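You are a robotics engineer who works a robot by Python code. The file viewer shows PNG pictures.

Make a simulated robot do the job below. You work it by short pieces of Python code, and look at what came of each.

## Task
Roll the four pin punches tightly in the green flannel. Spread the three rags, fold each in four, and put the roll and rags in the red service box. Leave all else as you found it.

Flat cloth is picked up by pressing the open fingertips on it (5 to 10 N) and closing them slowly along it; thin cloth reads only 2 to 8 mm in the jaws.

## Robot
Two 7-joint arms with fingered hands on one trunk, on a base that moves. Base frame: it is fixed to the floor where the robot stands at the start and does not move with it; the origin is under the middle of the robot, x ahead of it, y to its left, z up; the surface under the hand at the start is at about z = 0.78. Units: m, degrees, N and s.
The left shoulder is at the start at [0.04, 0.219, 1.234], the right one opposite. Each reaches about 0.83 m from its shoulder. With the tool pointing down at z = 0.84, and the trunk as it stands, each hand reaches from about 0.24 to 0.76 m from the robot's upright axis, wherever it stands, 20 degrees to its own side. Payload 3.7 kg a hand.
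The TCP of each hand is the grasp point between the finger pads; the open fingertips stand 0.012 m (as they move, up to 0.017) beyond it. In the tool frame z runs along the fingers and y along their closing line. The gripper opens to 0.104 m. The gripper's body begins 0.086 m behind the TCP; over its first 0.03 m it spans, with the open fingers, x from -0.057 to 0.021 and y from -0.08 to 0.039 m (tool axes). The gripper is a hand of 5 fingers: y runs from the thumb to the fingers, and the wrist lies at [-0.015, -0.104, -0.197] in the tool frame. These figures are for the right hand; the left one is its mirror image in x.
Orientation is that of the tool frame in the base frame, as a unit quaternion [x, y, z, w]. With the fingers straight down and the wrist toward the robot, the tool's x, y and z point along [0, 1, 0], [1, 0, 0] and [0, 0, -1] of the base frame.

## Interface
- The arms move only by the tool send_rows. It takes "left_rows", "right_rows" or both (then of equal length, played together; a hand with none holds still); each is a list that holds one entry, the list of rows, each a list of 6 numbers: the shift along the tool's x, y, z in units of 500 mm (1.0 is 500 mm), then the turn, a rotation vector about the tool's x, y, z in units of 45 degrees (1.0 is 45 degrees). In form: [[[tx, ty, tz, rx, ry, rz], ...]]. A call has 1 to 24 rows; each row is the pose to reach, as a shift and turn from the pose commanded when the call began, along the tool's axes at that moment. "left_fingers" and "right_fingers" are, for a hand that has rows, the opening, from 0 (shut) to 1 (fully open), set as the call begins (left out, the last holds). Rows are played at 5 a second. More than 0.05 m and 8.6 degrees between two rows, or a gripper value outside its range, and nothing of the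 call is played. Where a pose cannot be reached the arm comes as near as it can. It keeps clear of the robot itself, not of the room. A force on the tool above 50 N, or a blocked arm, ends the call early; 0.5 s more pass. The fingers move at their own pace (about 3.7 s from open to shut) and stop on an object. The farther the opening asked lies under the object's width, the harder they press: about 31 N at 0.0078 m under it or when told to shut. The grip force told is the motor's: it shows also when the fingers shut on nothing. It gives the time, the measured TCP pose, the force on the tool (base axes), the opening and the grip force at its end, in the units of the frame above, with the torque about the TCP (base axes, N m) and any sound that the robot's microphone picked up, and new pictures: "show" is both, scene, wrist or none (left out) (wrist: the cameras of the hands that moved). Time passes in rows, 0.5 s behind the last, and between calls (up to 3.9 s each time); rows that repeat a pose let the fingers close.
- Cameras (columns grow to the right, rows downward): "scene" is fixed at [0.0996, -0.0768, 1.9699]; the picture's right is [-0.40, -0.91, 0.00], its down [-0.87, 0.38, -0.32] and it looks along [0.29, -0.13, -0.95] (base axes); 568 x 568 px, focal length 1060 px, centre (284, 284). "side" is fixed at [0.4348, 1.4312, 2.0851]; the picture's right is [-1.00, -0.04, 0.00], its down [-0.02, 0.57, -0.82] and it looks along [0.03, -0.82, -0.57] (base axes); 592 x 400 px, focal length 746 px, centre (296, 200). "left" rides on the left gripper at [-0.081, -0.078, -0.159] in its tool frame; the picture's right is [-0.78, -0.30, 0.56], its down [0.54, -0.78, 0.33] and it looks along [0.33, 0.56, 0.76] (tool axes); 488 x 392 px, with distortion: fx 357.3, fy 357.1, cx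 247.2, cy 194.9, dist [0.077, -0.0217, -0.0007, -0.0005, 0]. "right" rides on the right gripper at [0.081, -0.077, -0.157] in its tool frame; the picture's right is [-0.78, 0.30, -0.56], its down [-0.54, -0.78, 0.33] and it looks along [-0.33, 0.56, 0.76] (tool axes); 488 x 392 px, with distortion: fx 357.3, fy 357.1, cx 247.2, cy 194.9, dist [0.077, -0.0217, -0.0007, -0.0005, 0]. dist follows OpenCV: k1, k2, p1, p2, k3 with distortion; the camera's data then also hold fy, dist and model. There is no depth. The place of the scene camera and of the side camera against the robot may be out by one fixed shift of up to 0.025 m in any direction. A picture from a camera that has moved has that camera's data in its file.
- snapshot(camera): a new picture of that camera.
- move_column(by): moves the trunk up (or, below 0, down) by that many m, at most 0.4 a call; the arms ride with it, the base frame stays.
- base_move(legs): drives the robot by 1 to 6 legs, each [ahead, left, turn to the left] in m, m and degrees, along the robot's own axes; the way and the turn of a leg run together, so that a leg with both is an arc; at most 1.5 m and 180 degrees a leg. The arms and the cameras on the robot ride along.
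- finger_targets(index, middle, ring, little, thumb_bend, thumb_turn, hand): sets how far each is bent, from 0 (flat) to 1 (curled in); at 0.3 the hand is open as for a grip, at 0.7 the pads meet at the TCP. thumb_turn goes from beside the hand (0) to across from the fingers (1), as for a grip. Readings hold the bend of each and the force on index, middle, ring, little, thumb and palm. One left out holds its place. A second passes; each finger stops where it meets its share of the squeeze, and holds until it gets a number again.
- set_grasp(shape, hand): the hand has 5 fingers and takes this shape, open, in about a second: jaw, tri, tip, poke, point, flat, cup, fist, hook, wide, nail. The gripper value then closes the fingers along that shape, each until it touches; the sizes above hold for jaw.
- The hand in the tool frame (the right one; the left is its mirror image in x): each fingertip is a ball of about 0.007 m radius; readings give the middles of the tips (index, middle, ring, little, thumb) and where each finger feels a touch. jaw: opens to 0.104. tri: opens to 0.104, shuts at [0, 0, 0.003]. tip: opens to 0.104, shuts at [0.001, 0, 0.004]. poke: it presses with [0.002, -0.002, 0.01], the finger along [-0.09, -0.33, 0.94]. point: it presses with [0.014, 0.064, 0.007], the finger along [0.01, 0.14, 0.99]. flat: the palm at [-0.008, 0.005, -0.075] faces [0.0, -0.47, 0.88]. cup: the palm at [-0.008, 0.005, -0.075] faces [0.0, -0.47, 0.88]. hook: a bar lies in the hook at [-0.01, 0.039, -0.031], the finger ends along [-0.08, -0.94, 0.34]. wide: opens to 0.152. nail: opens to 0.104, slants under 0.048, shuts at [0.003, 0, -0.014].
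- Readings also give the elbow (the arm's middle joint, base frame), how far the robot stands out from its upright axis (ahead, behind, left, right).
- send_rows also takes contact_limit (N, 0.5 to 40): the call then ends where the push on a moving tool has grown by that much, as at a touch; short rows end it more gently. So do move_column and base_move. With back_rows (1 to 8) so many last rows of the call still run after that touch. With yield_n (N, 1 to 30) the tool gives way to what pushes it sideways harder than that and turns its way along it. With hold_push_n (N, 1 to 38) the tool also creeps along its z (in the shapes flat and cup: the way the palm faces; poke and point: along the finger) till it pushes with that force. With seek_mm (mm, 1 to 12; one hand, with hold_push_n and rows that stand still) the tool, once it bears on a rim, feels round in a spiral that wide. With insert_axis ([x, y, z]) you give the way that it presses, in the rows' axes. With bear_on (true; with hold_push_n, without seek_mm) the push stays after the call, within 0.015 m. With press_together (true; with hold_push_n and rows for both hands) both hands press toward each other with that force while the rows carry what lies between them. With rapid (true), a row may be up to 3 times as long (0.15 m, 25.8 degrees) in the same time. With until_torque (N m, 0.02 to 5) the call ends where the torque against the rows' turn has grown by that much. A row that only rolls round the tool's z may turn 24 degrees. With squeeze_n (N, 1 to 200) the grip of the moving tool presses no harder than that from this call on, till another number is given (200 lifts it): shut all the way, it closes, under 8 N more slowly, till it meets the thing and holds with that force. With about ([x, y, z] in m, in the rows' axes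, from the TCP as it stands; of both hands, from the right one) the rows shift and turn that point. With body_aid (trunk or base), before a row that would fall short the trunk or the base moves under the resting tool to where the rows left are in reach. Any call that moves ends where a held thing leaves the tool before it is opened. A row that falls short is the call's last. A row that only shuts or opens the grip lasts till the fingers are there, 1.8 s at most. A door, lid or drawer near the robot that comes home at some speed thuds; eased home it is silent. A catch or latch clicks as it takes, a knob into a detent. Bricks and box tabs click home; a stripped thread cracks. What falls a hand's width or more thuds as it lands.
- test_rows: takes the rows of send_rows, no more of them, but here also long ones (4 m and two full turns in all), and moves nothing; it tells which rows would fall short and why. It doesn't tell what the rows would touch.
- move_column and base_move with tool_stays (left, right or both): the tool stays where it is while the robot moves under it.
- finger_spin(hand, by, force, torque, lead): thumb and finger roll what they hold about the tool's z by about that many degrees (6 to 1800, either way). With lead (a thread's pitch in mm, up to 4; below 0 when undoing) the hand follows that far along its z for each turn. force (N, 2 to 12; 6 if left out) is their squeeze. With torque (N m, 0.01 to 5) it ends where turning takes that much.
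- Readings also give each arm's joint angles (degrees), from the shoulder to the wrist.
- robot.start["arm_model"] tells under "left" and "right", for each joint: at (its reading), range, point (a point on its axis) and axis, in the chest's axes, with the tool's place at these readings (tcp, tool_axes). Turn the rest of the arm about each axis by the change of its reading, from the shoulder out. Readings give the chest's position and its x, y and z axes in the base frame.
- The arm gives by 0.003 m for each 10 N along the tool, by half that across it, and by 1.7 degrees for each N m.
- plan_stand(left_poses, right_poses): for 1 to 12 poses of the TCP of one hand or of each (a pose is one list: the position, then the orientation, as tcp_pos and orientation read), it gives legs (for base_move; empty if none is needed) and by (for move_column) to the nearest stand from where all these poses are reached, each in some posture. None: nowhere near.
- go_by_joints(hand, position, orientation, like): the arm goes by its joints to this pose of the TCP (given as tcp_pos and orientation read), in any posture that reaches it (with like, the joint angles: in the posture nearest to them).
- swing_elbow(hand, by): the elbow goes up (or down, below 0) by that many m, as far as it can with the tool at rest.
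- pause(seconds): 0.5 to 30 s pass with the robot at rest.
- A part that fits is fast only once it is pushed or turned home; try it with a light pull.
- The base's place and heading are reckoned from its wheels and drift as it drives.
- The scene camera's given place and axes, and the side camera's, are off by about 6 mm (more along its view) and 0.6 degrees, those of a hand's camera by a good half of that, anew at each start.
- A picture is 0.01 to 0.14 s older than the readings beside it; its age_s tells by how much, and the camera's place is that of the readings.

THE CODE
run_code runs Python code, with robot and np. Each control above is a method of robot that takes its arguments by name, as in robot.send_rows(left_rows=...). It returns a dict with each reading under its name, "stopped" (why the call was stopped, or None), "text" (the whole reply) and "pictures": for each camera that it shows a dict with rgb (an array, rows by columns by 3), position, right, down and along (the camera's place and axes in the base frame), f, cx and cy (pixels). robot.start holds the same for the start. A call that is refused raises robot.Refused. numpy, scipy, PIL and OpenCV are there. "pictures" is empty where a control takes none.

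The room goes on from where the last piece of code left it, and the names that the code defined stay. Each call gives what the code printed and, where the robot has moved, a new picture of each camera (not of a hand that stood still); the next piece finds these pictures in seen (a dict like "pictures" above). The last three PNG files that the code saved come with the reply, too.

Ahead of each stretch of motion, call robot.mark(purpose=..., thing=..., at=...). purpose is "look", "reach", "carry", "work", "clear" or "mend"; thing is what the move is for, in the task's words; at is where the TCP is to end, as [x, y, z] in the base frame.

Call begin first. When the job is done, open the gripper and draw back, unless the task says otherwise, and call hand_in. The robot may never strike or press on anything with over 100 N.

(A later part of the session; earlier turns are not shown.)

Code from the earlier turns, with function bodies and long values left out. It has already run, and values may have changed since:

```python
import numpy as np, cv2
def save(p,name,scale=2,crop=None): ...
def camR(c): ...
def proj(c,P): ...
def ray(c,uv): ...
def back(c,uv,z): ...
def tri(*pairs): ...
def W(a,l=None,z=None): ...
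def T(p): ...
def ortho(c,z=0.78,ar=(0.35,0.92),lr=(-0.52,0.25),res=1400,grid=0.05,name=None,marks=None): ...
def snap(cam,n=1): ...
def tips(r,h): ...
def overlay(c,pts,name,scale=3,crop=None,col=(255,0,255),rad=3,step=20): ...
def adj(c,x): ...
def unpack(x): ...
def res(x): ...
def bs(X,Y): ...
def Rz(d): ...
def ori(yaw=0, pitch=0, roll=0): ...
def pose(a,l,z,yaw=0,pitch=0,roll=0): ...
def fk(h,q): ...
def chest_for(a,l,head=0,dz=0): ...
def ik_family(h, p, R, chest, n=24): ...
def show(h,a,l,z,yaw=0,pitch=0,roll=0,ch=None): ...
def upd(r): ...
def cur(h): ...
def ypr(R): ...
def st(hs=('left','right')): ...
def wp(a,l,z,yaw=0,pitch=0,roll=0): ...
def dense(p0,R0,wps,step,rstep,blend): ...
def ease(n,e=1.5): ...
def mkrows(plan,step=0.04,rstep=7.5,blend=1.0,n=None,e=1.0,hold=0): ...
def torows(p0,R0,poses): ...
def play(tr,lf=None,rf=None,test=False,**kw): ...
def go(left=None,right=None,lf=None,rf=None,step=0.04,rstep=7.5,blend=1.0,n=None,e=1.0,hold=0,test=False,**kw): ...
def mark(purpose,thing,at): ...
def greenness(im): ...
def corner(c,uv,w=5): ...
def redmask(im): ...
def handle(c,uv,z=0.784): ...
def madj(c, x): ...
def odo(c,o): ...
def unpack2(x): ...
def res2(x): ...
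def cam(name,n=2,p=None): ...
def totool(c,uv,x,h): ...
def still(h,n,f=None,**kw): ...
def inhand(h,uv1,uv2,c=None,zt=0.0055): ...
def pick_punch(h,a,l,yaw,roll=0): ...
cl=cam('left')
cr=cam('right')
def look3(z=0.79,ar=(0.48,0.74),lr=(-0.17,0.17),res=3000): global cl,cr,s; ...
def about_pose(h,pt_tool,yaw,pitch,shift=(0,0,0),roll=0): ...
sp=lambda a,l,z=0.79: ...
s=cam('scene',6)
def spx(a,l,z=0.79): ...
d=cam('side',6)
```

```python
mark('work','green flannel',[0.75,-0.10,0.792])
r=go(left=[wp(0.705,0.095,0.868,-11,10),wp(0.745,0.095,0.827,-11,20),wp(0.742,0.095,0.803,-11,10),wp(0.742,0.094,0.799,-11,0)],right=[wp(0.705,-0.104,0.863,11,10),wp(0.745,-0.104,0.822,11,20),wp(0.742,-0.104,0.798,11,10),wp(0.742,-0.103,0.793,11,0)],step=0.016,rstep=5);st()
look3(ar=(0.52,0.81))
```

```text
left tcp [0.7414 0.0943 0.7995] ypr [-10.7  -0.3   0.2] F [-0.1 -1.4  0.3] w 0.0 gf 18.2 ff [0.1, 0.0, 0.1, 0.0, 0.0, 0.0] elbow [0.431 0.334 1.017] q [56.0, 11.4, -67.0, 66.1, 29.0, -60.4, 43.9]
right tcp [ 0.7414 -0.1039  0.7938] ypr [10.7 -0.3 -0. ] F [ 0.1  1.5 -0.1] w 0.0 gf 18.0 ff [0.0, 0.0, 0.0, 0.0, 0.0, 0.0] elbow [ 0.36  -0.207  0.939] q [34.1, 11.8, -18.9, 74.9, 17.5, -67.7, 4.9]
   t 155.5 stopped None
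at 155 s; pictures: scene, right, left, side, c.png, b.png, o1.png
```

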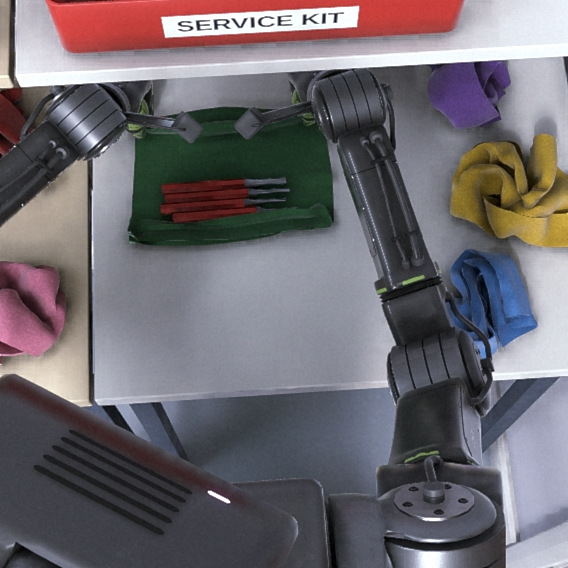

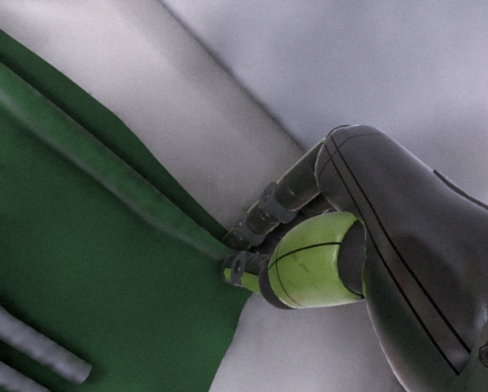

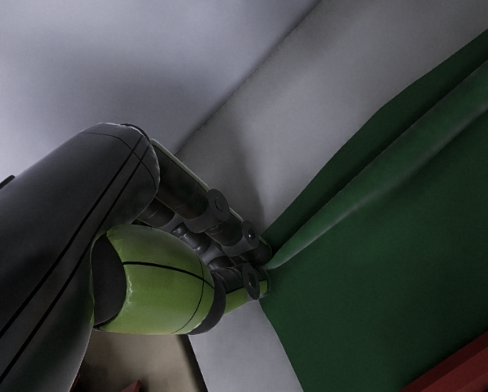

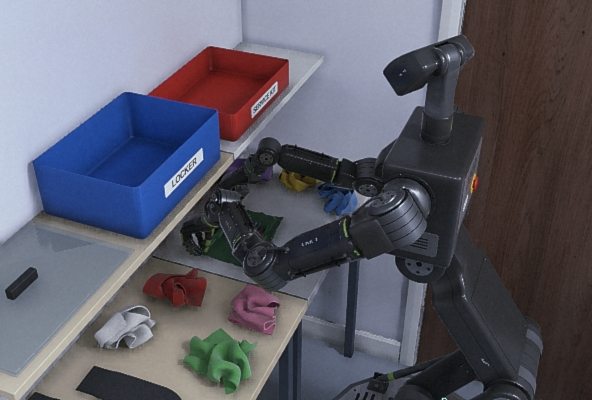

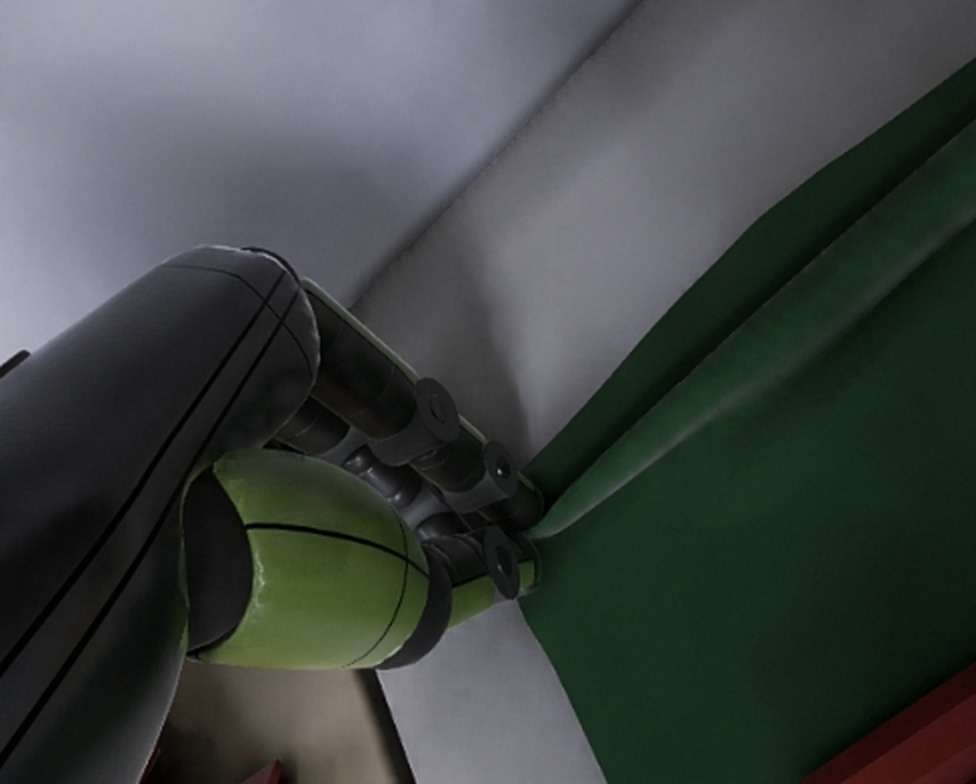

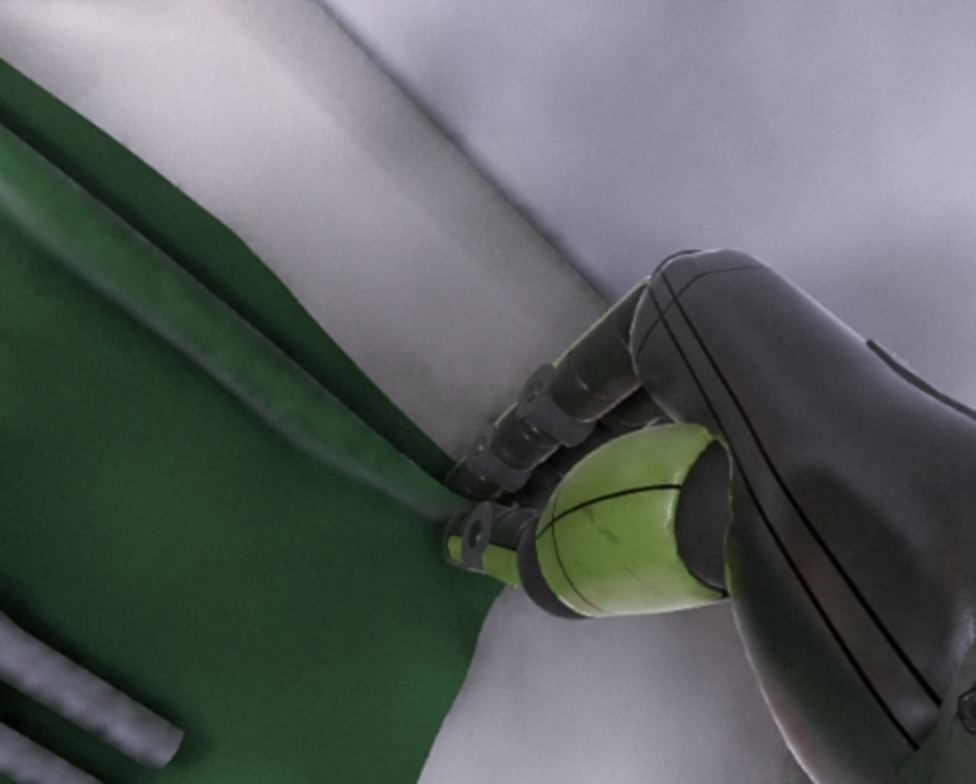

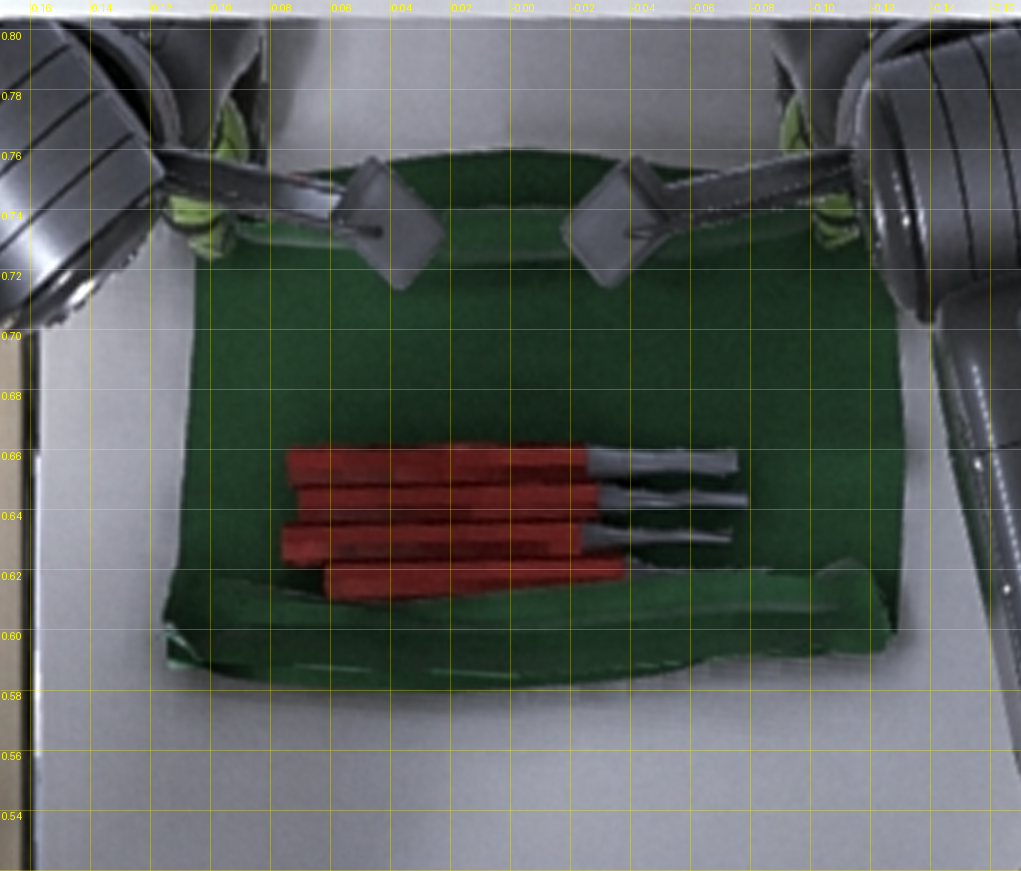

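```python
r=still(['left','right'],3,None,hold_push_n=3);st()
rows=[[[0,0.017*min(1,(i+1)/6)/0.5,0,0,0,0] for i in range(7)]]
r=upd(robot.send_rows(left_rows=rows,right_rows=rows,left_fingers=0.31,right_fingers=0.31,hold_push_n=3));st()
mark('reach','green flannel',[0.605,-0.105,0.80])
r=go(left=[wp(0.758,0.091,0.825,-11,0)+(0.015,),wp(0.63,0.098,0.84,-8,0),wp(0.602,0.099,0.822,-7,0)],right=[wp(0.758,-0.10,0.82,11,0)+(0.015,),wp(0.63,-0.106,0.835,13,0),wp(0.605,-0.107,0.817,13,0)],lf=0.25,rf=0.25);st()
look3(ar=(0.52,0.81))
```

```text
left tcp [0.7414 0.0945 0.7962] ypr [-10.7  -0.3   0. ] F [ 0.1 -1.4  1.6] w 0.0 gf 18.5 ff [0.0, 0.0, 0.1, 0.0, 0.0, 0.0] elbow [0.43  0.334 1.015] q [55.7, 11.3, -67.0, 65.7, 28.8, -59.9, 43.9]
right tcp [ 0.7414 -0.1039  0.7904] ypr [10.7 -0.2 -0. ] F [0.2 1.8 0.2] w 0.0 gf 17.7 ff [0.0, 0.0, 0.0, 0.0, 0.1, 0.0] elbow [ 0.359 -0.207  0.938] q [33.9, 11.8, -18.9, 74.5, 17.5, -67.0, 4.8]
   t 156.5 stopped None
left tcp [0.7576 0.0908 0.7955] ypr [-10.8  -0.    0.2] F [-0.6 -0.2  3.8] w 0.0312 gf 0.1 ff [0.0, 0.0, 0.0, 0.1, 0.0, 0.0] elbow [0.437 0.318 1.021] q [57.1, 8.4, -66.6, 59.1, 29.9, -57.2, 41.3]
right tcp [ 0.758  -0.1006  0.7887] ypr [10.6  0.  -0.2] F [ 0.  -0.1  3.5] w 0.033 gf 0.0 ff [0.0, 0.0, 0.0, 0.1, 0.1, 0.1] elbow [ 0.373 -0.199  0.948] q [37.0, 10.4, -19.3, 68.6, 17.4, -64.4, 3.9]
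   t 158.4 stopped None
left tcp [0.7483 0.0921 0.8175] ypr [-10.7  -0.1   0.1] F [ 0.2  0.1 -0.2] w 0.026 gf 0.0 ff [0.0, 0.1, 0.0, 0.0, 0.0, 0.1] elbow [0.436 0.331 1.025] q [57.6, 10.7, -66.1, 65.7, 30.1, -61.9, 42.8]
right tcp [ 0.7497 -0.1011  0.8117] ypr [11.2 -0.2 -0.1] F [0.1 0.3 0. ] w 0.0221 gf 0.1 ff [0.0, 0.1, 0.0, 0.0, 0.0, 0.0] elbow [ 0.373 -0.217  0.952] q [37.5, 13.8, -22.7, 74.3, 20.5, -68.6, 7.2]
   t 159.5 stopped stopped in row 3 (right hand): the held thing left the tool; the commanded pose is now the measured one
at 159 s; pictures: scene, right, left, side, c.png, b.png, o1.png
```

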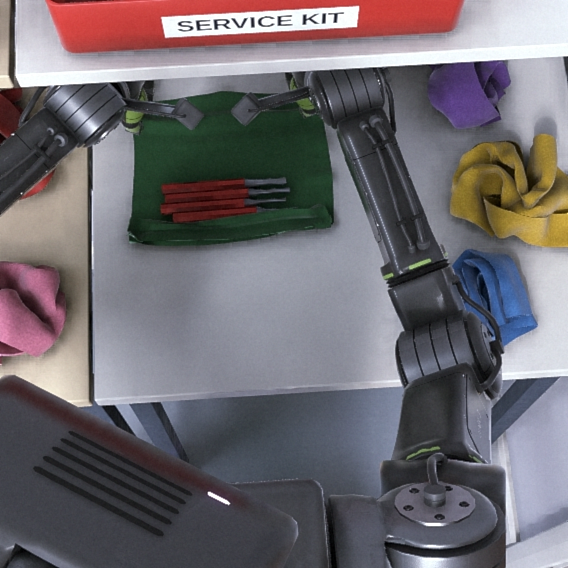

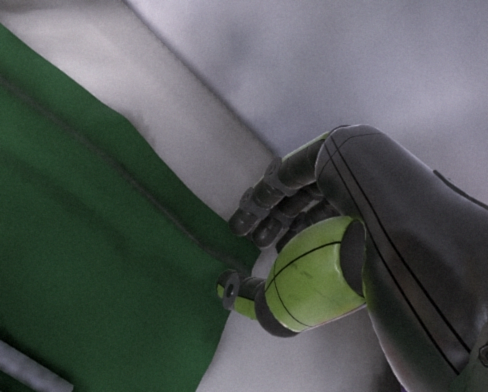

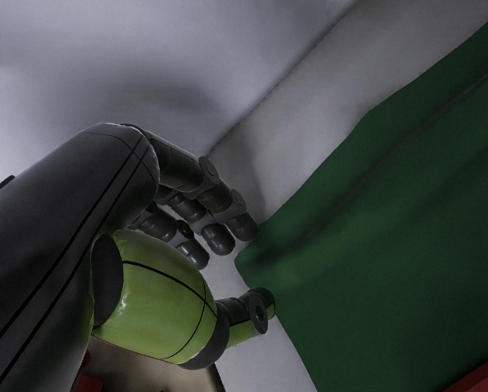

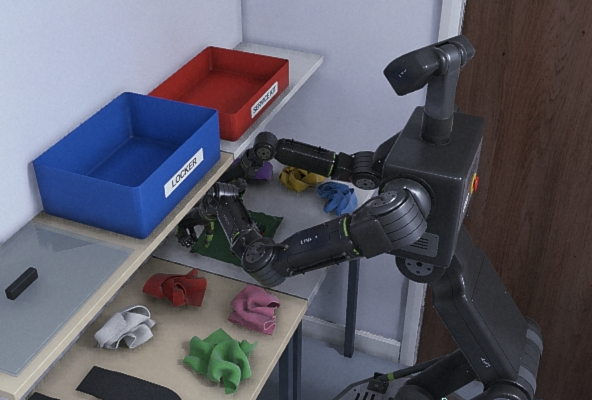

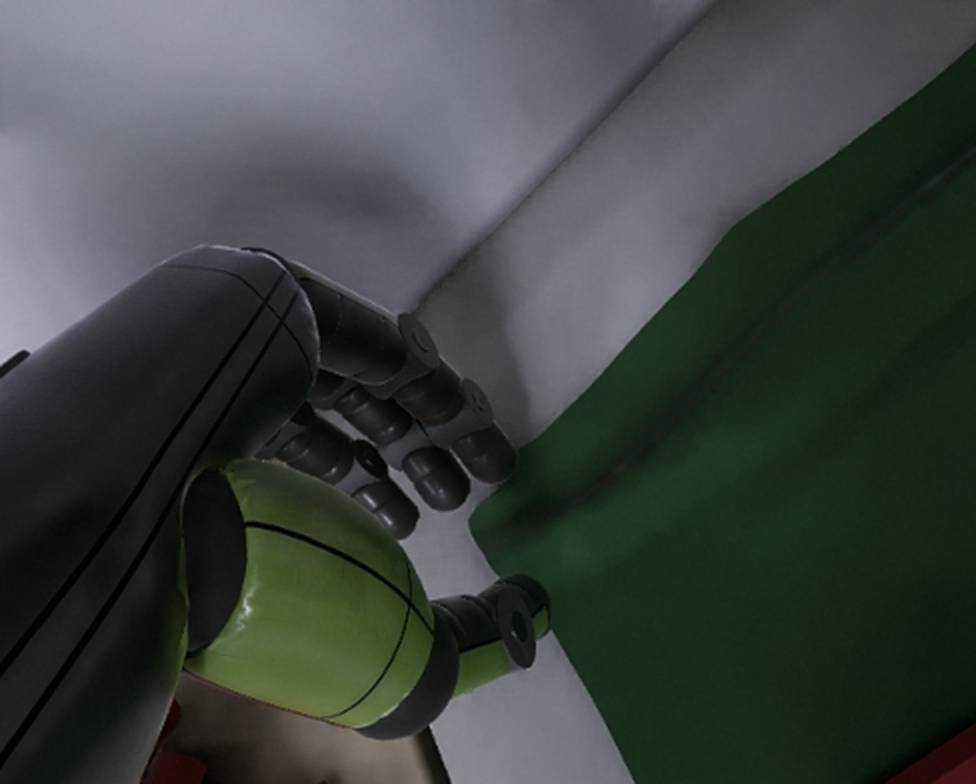

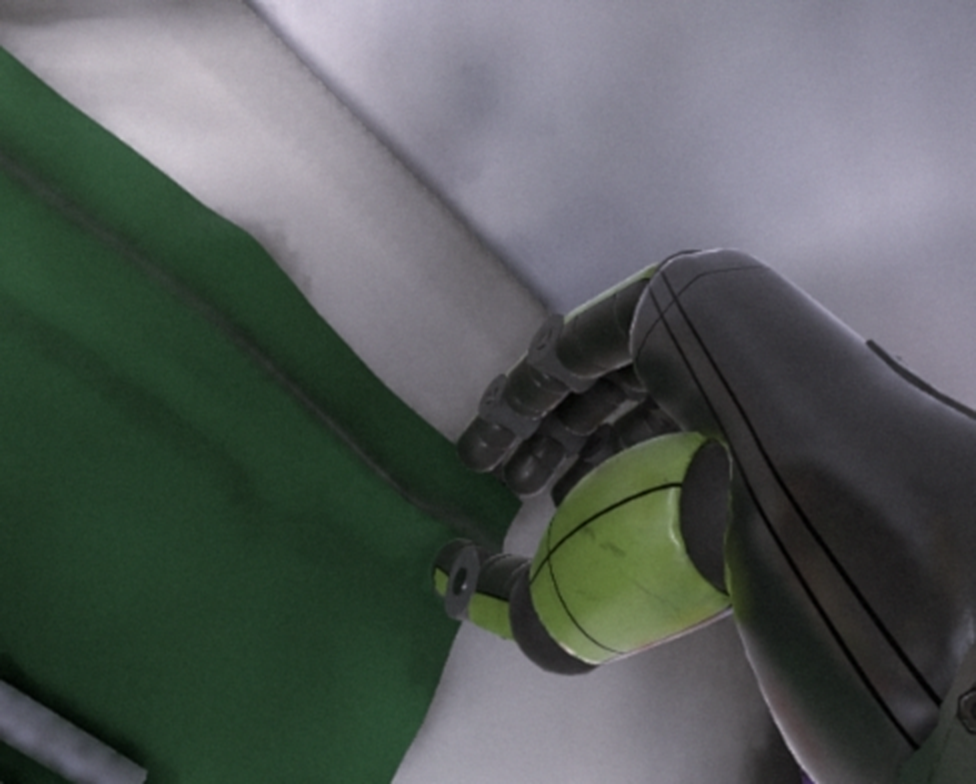

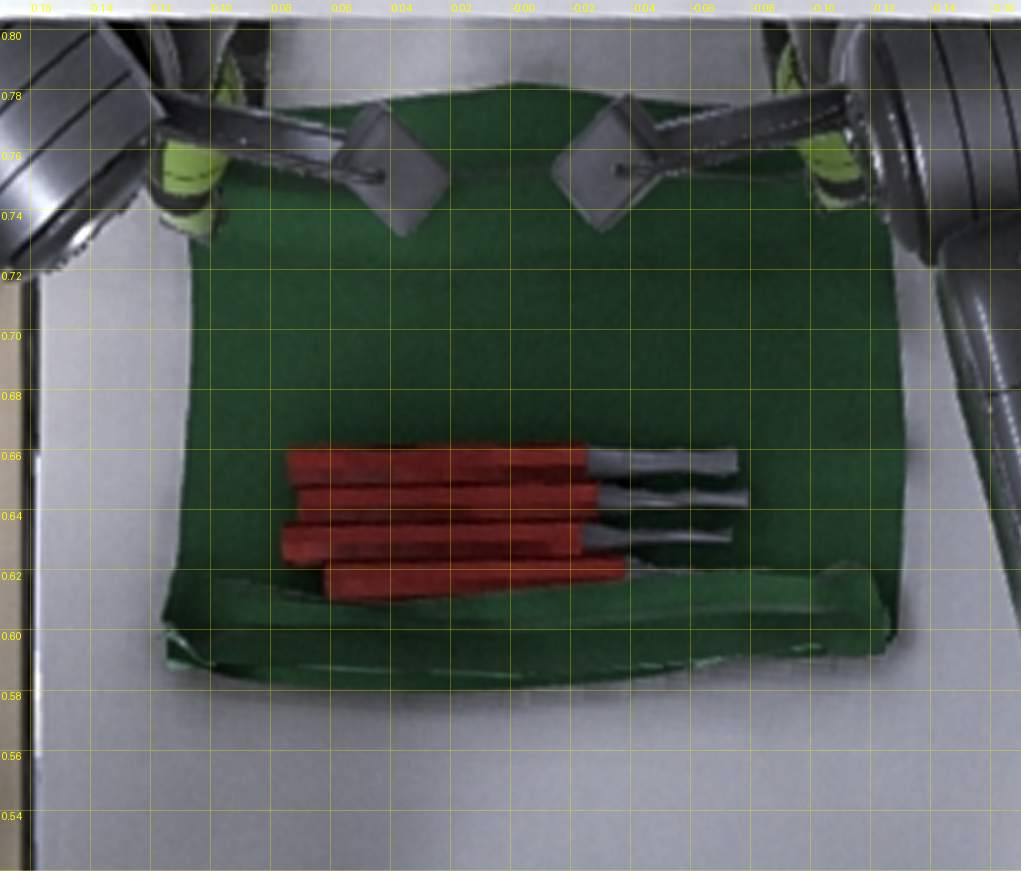

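```python
r=go(left=[wp(0.72,0.094,0.835,-10,0),wp(0.63,0.098,0.835,-8,0),wp(0.602,0.099,0.822,-7,0)],right=[wp(0.72,-0.103,0.83,11,0),wp(0.63,-0.106,0.83,13,0),wp(0.605,-0.107,0.817,13,0)],lf=0.3,rf=0.3);st()
look3(ar=(0.52,0.81))
overlay(cl,None,'c.png',4,crop=(220,120,488,340));overlay(cr,None,'b.png',4,crop=(20,120,290,350))
```

```text
left tcp [0.6022 0.099  0.8219] ypr [-6.8  0.3 -0. ] F [-0.  -0.4 -0.2] w 0.0304 gf 0.1 ff [0.1, 0.0, 0.0, 0.0, 0.0, 0.0] elbow [0.387 0.396 0.984] q [46.1, 22.9, -69.2, 104.7, 17.9, -82.4, 63.2]
right tcp [ 0.6051 -0.1069  0.8167] ypr [12.8 -0.1  0.1] F [-0.1  0.5  0.3] w 0.0304 gf 0.0 ff [0.1, 0.0, 0.0, 0.0, 0.1, 0.0] elbow [ 0.262 -0.268  0.906] q [14.6, 23.1, -19.7, 111.4, 19.5, -79.5, 14.8]
   t 161.0 stopped None
at 161 s; pictures: scene, right, left, side, o1.png, c.png, b.png
```

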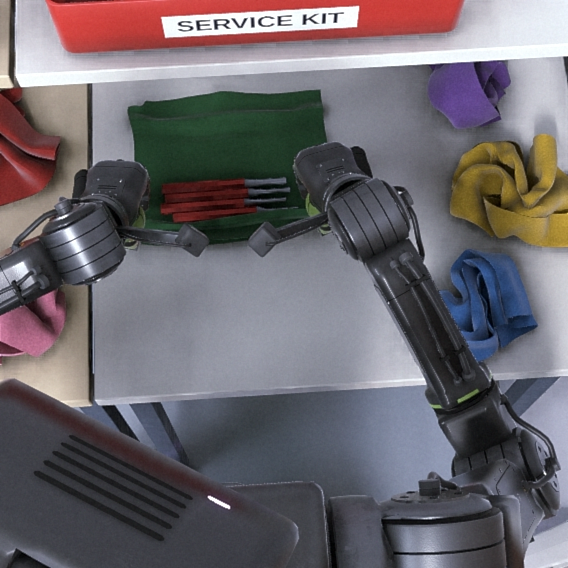

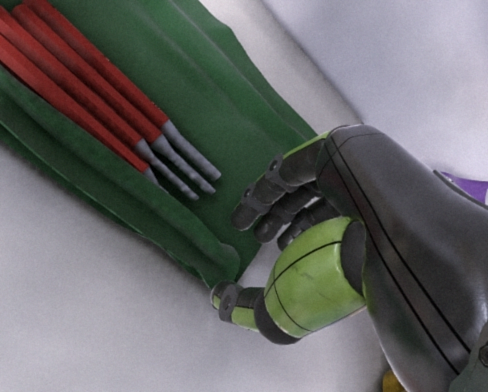

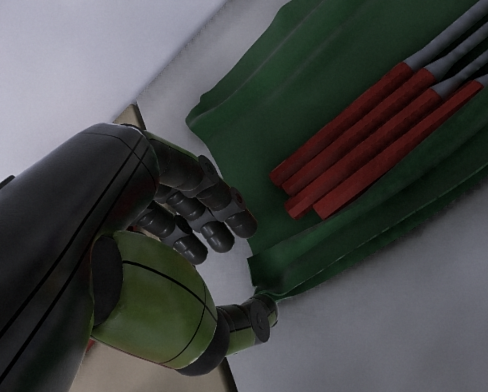

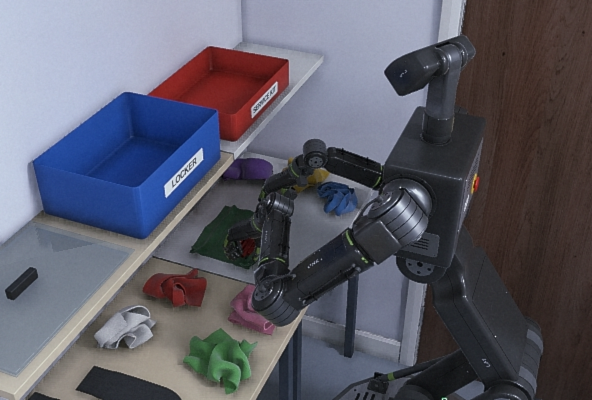

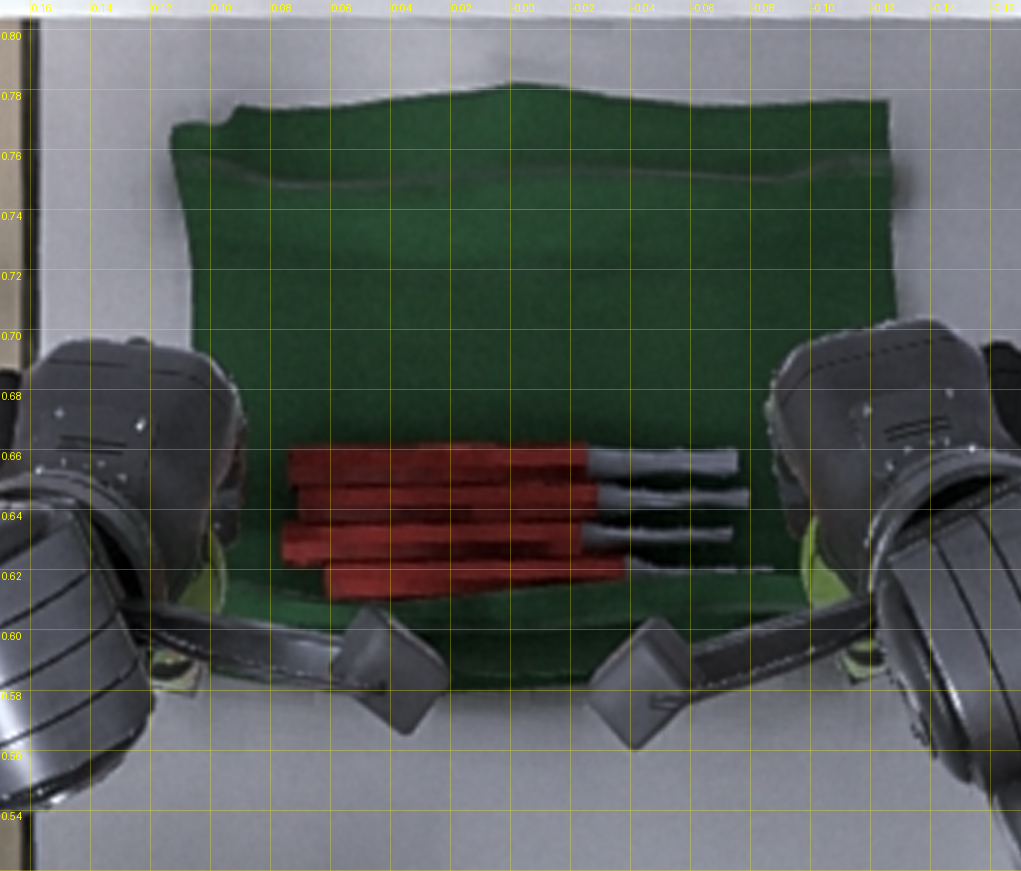

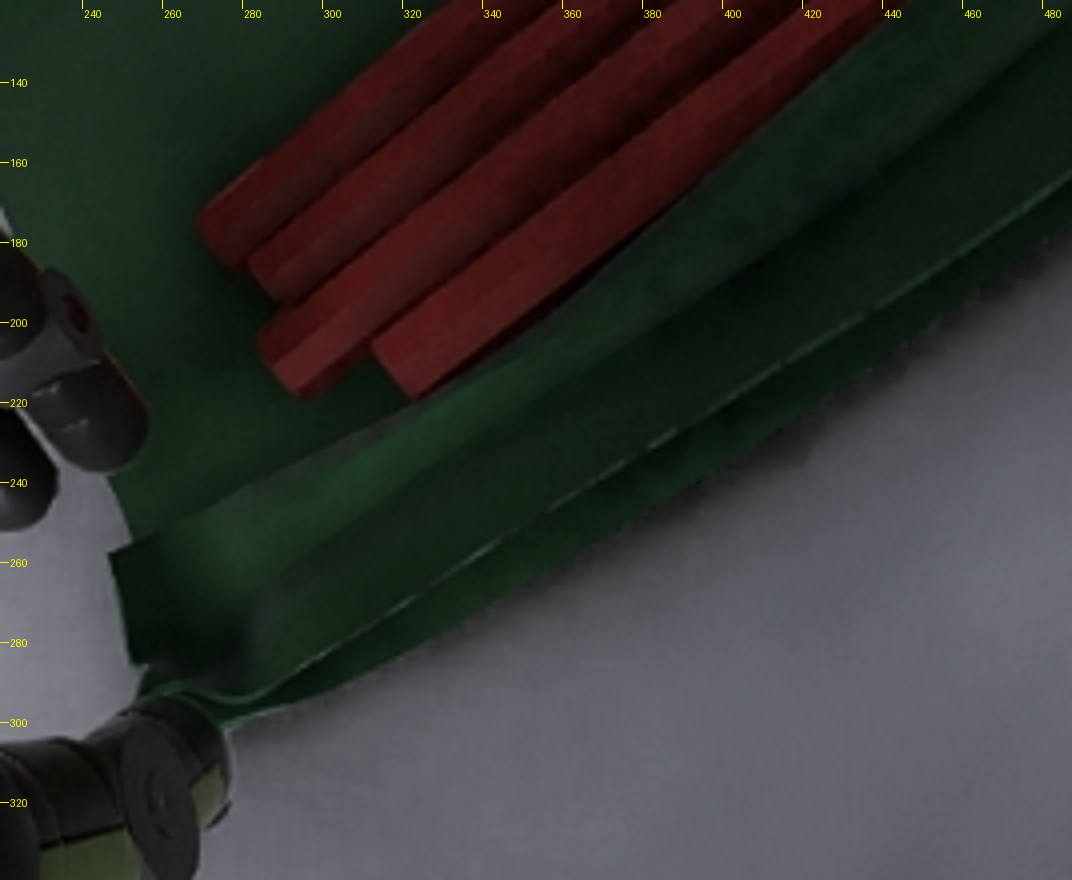

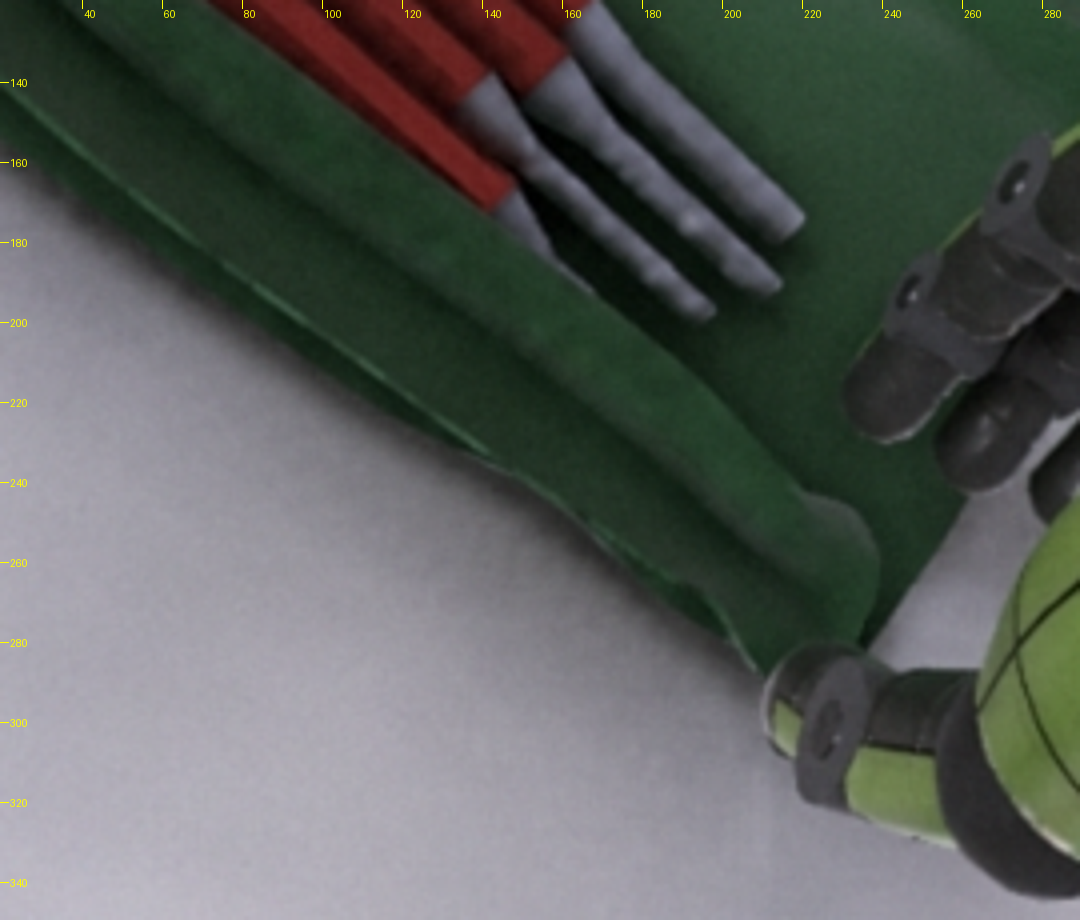

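```python
mark('work','green flannel',[0.614,-0.107,0.792])
r=go(left=[wp(0.609,0.099,0.812,-7,0),wp(0.609,0.099,0.7972,-7,0)],right=[wp(0.614,-0.107,0.807,13,0),wp(0.614,-0.107,0.7918,13,0)],lf=0.2,rf=0.2,step=0.006,e=0);st()
r=still(['left','right'],5,0.0,squeeze_n=15);st()
r=go(left=wp(0.604,0.100,0.826,-7,0),right=wp(0.607,-0.108,0.821,13,0),step=0.008);st()
look3(ar=(0.52,0.81))
```

```text
left tcp [0.6092 0.0989 0.7971] ypr [-6.9 -0.3 -0.1] F [ 0.1 -0.3  0.2] w 0.0208 gf 0.0 ff [0.0, 0.1, 0.0, 0.0, 0.0, 0.0] elbow [0.382 0.392 0.977] q [44.7, 22.2, -69.8, 100.3, 17.0, -78.3, 62.5]
right tcp [ 0.6137 -0.1068  0.7916] ypr [13.3  0.2  0. ] F [0.3 0.3 0.1] w 0.0216 gf 0.1 ff [0.0, 0.0, 0.0, 0.0, 0.0, 0.0] elbow [ 0.259 -0.265  0.904] q [13.9, 22.5, -20.5, 106.8, 19.0, -74.2, 13.3]
   t 162.5 stopped None
left tcp [0.6089 0.0988 0.7975] ypr [-6.9 -0.3 -0.1] F [-0.3 -0.6  1.2] w 0.0 gf 15.3 ff [0.0, 0.1, 0.1, 0.1, 0.1, 0.0] elbow [0.382 0.392 0.977] q [44.7, 22.1, -69.7, 100.3, 17.0, -78.3, 62.5]
right tcp [ 0.6135 -0.107   0.7921] ypr [13.3  0.2  0. ] F [0.1 0.7 1.1] w 0.0 gf 15.0 ff [0.1, 0.0, 0.0, 0.1, 0.0, 0.0] elbow [ 0.259 -0.265  0.904] q [14.0, 22.5, -20.5, 106.8, 19.0, -74.3, 13.3]
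   t 165.1 stopped None
left tcp [0.6042 0.1003 0.8258] ypr [-7.4 -0.   0. ] F [-0.2 -0.6  0. ] w 0.0 gf 14.8 ff [0.1, 0.0, 0.0, 0.0, 0.0, 0.0] elbow [0.386 0.397 0.984] q [46.1, 23.0, -68.3, 104.8, 18.7, -82.5, 61.8]
right tcp [ 0.6074 -0.1078  0.8206] ypr [12.8  0.2  0. ] F [0.1 0.8 0.1] w 0.0 gf 14.8 ff [0.0, 0.0, 0.0, 0.0, 0.1, 0.0] elbow [ 0.265 -0.268  0.907] q [15.1, 23.2, -19.6, 111.5, 19.7, -79.9, 14.8]
   t 166.8 stopped None
at 169 s; pictures: scene, right, left, side, c.png, b.png, o1.png
```

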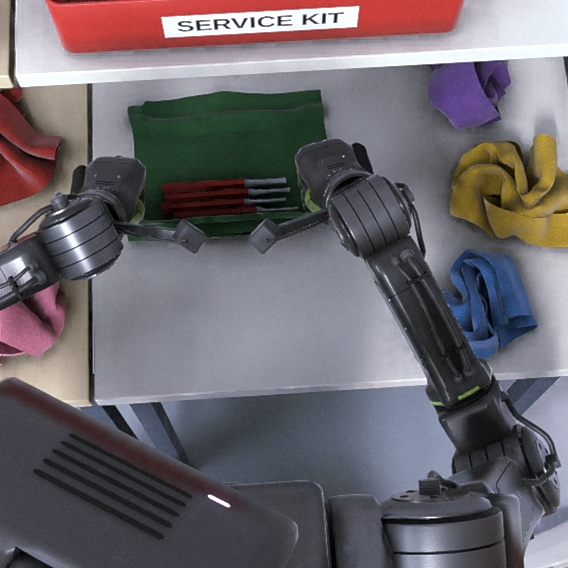

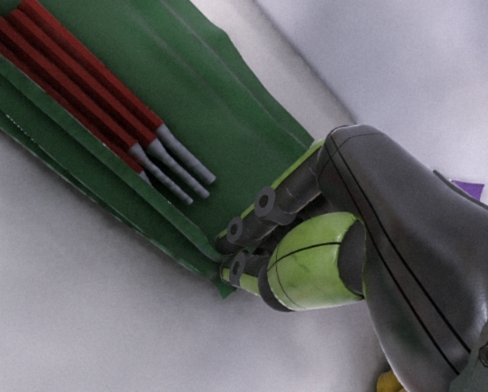

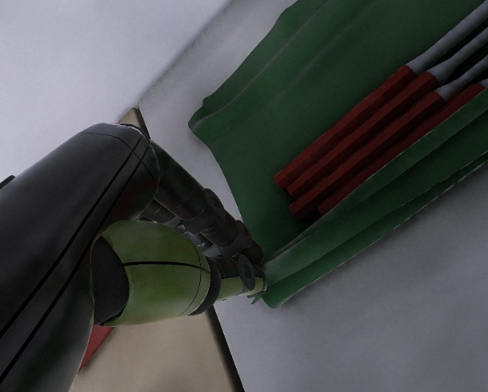

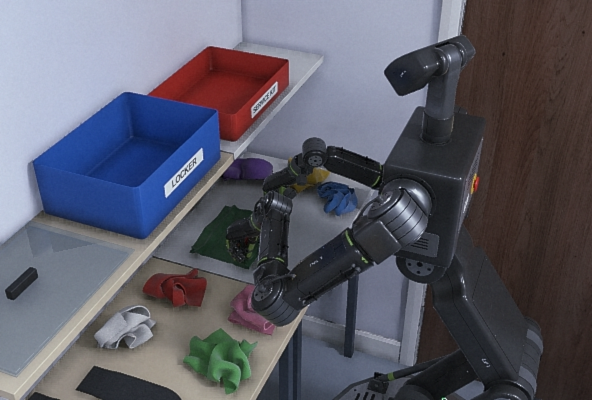

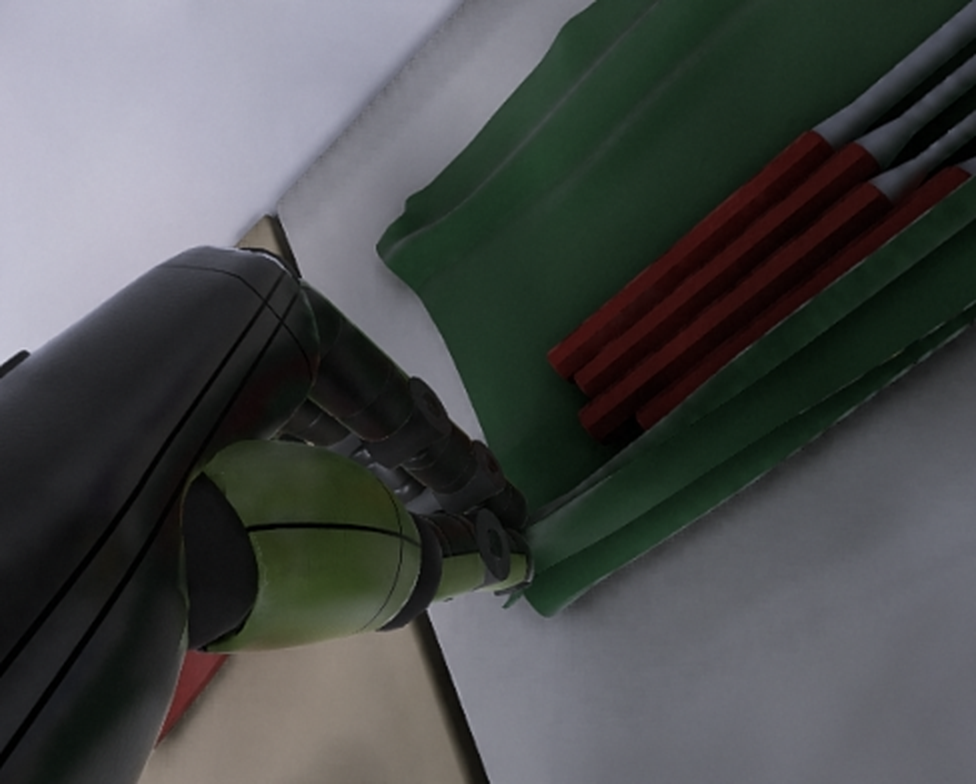

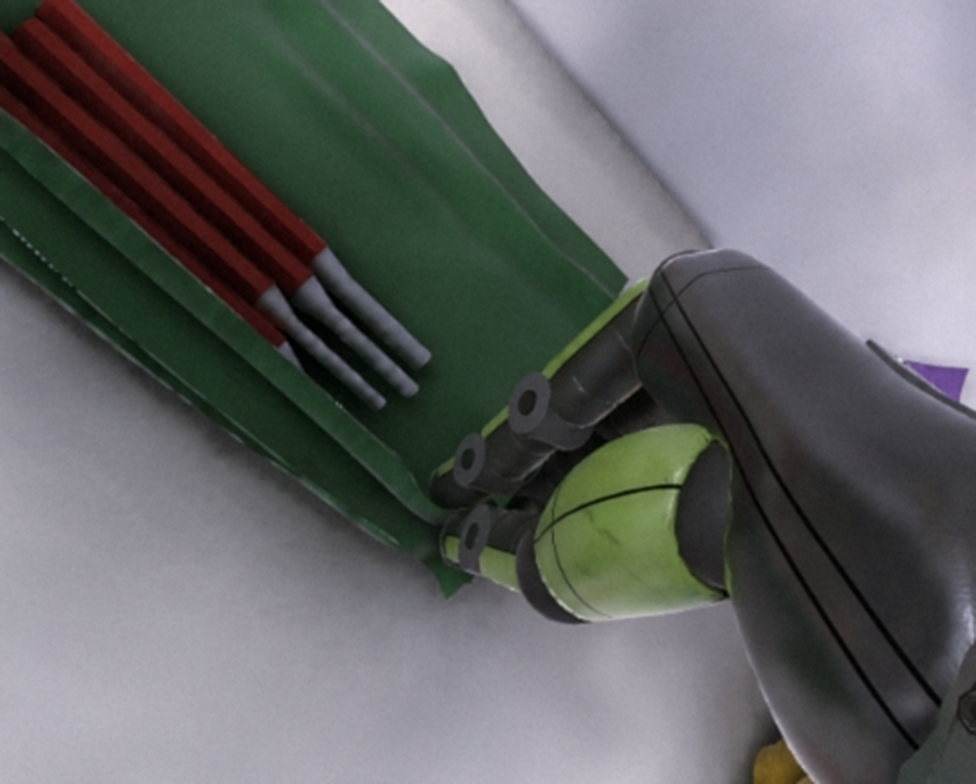

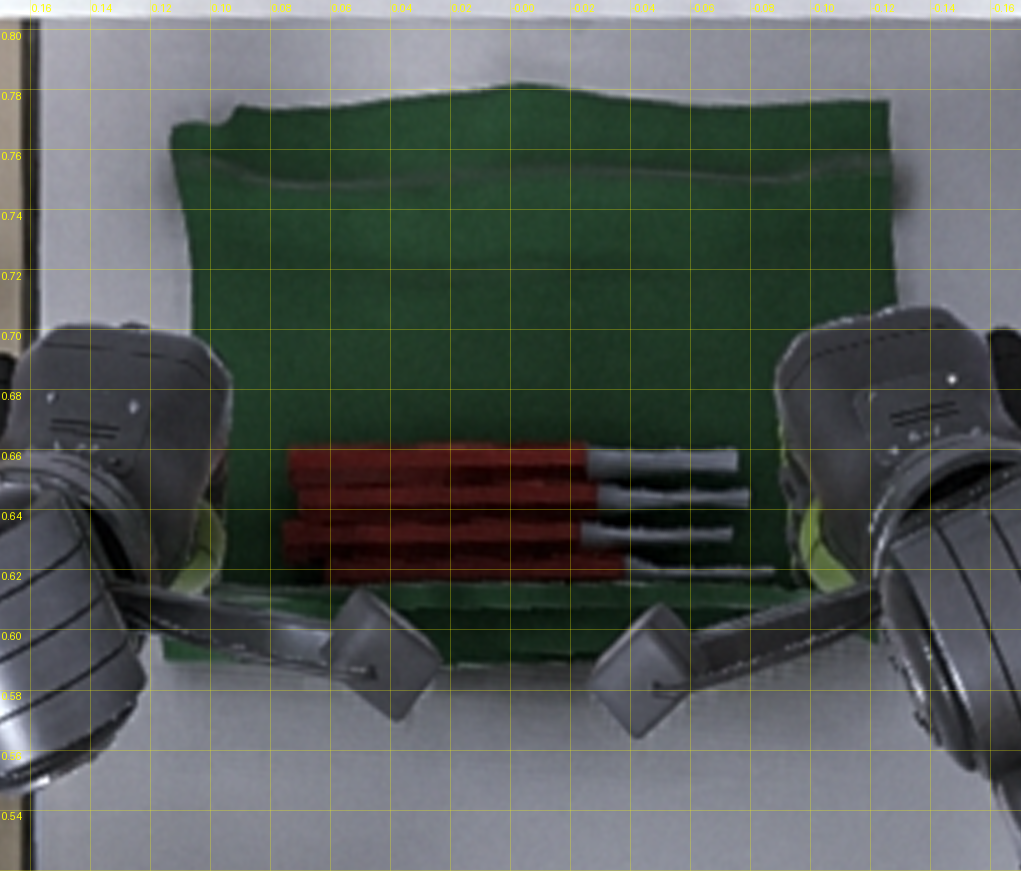

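```python
mark('work','green flannel',[0.678,-0.107,0.794])
r=go(left=[wp(0.625,0.100,0.836,-7,0),wp(0.665,0.100,0.820,-7,0),wp(0.679,0.100,0.802,-7,0)],right=[wp(0.627,-0.109,0.831,13,0),wp(0.666,-0.109,0.815,13,0),wp(0.680,-0.109,0.797,13,0)],step=0.009);st()
look3(ar=(0.52,0.81))
```

```text
left tcp [0.6787 0.1003 0.8028] ypr [-6.9 -0.   0. ] F [-0.5 -1.3  0.2] w 0.0 gf 15.1 ff [0.0, 0.1, 0.0, 0.1, 0.1, 0.0] elbow [0.406 0.369 0.995] q [49.9, 17.7, -67.3, 85.3, 21.7, -71.0, 55.4]
right tcp [ 0.6806 -0.1083  0.7971] ypr [13.3 -0.   0. ] F [-0.   1.3  0.4] w 0.0 gf 15.0 ff [0.0, 0.0, 0.0, 0.0, 0.0, 0.0] elbow [ 0.314 -0.246  0.921] q [25.1, 19.2, -21.5, 91.9, 21.3, -71.6, 9.1]
   t 171.8 stopped None
at 174 s; pictures: scene, right, left, side, c.png, b.png, o1.png
```

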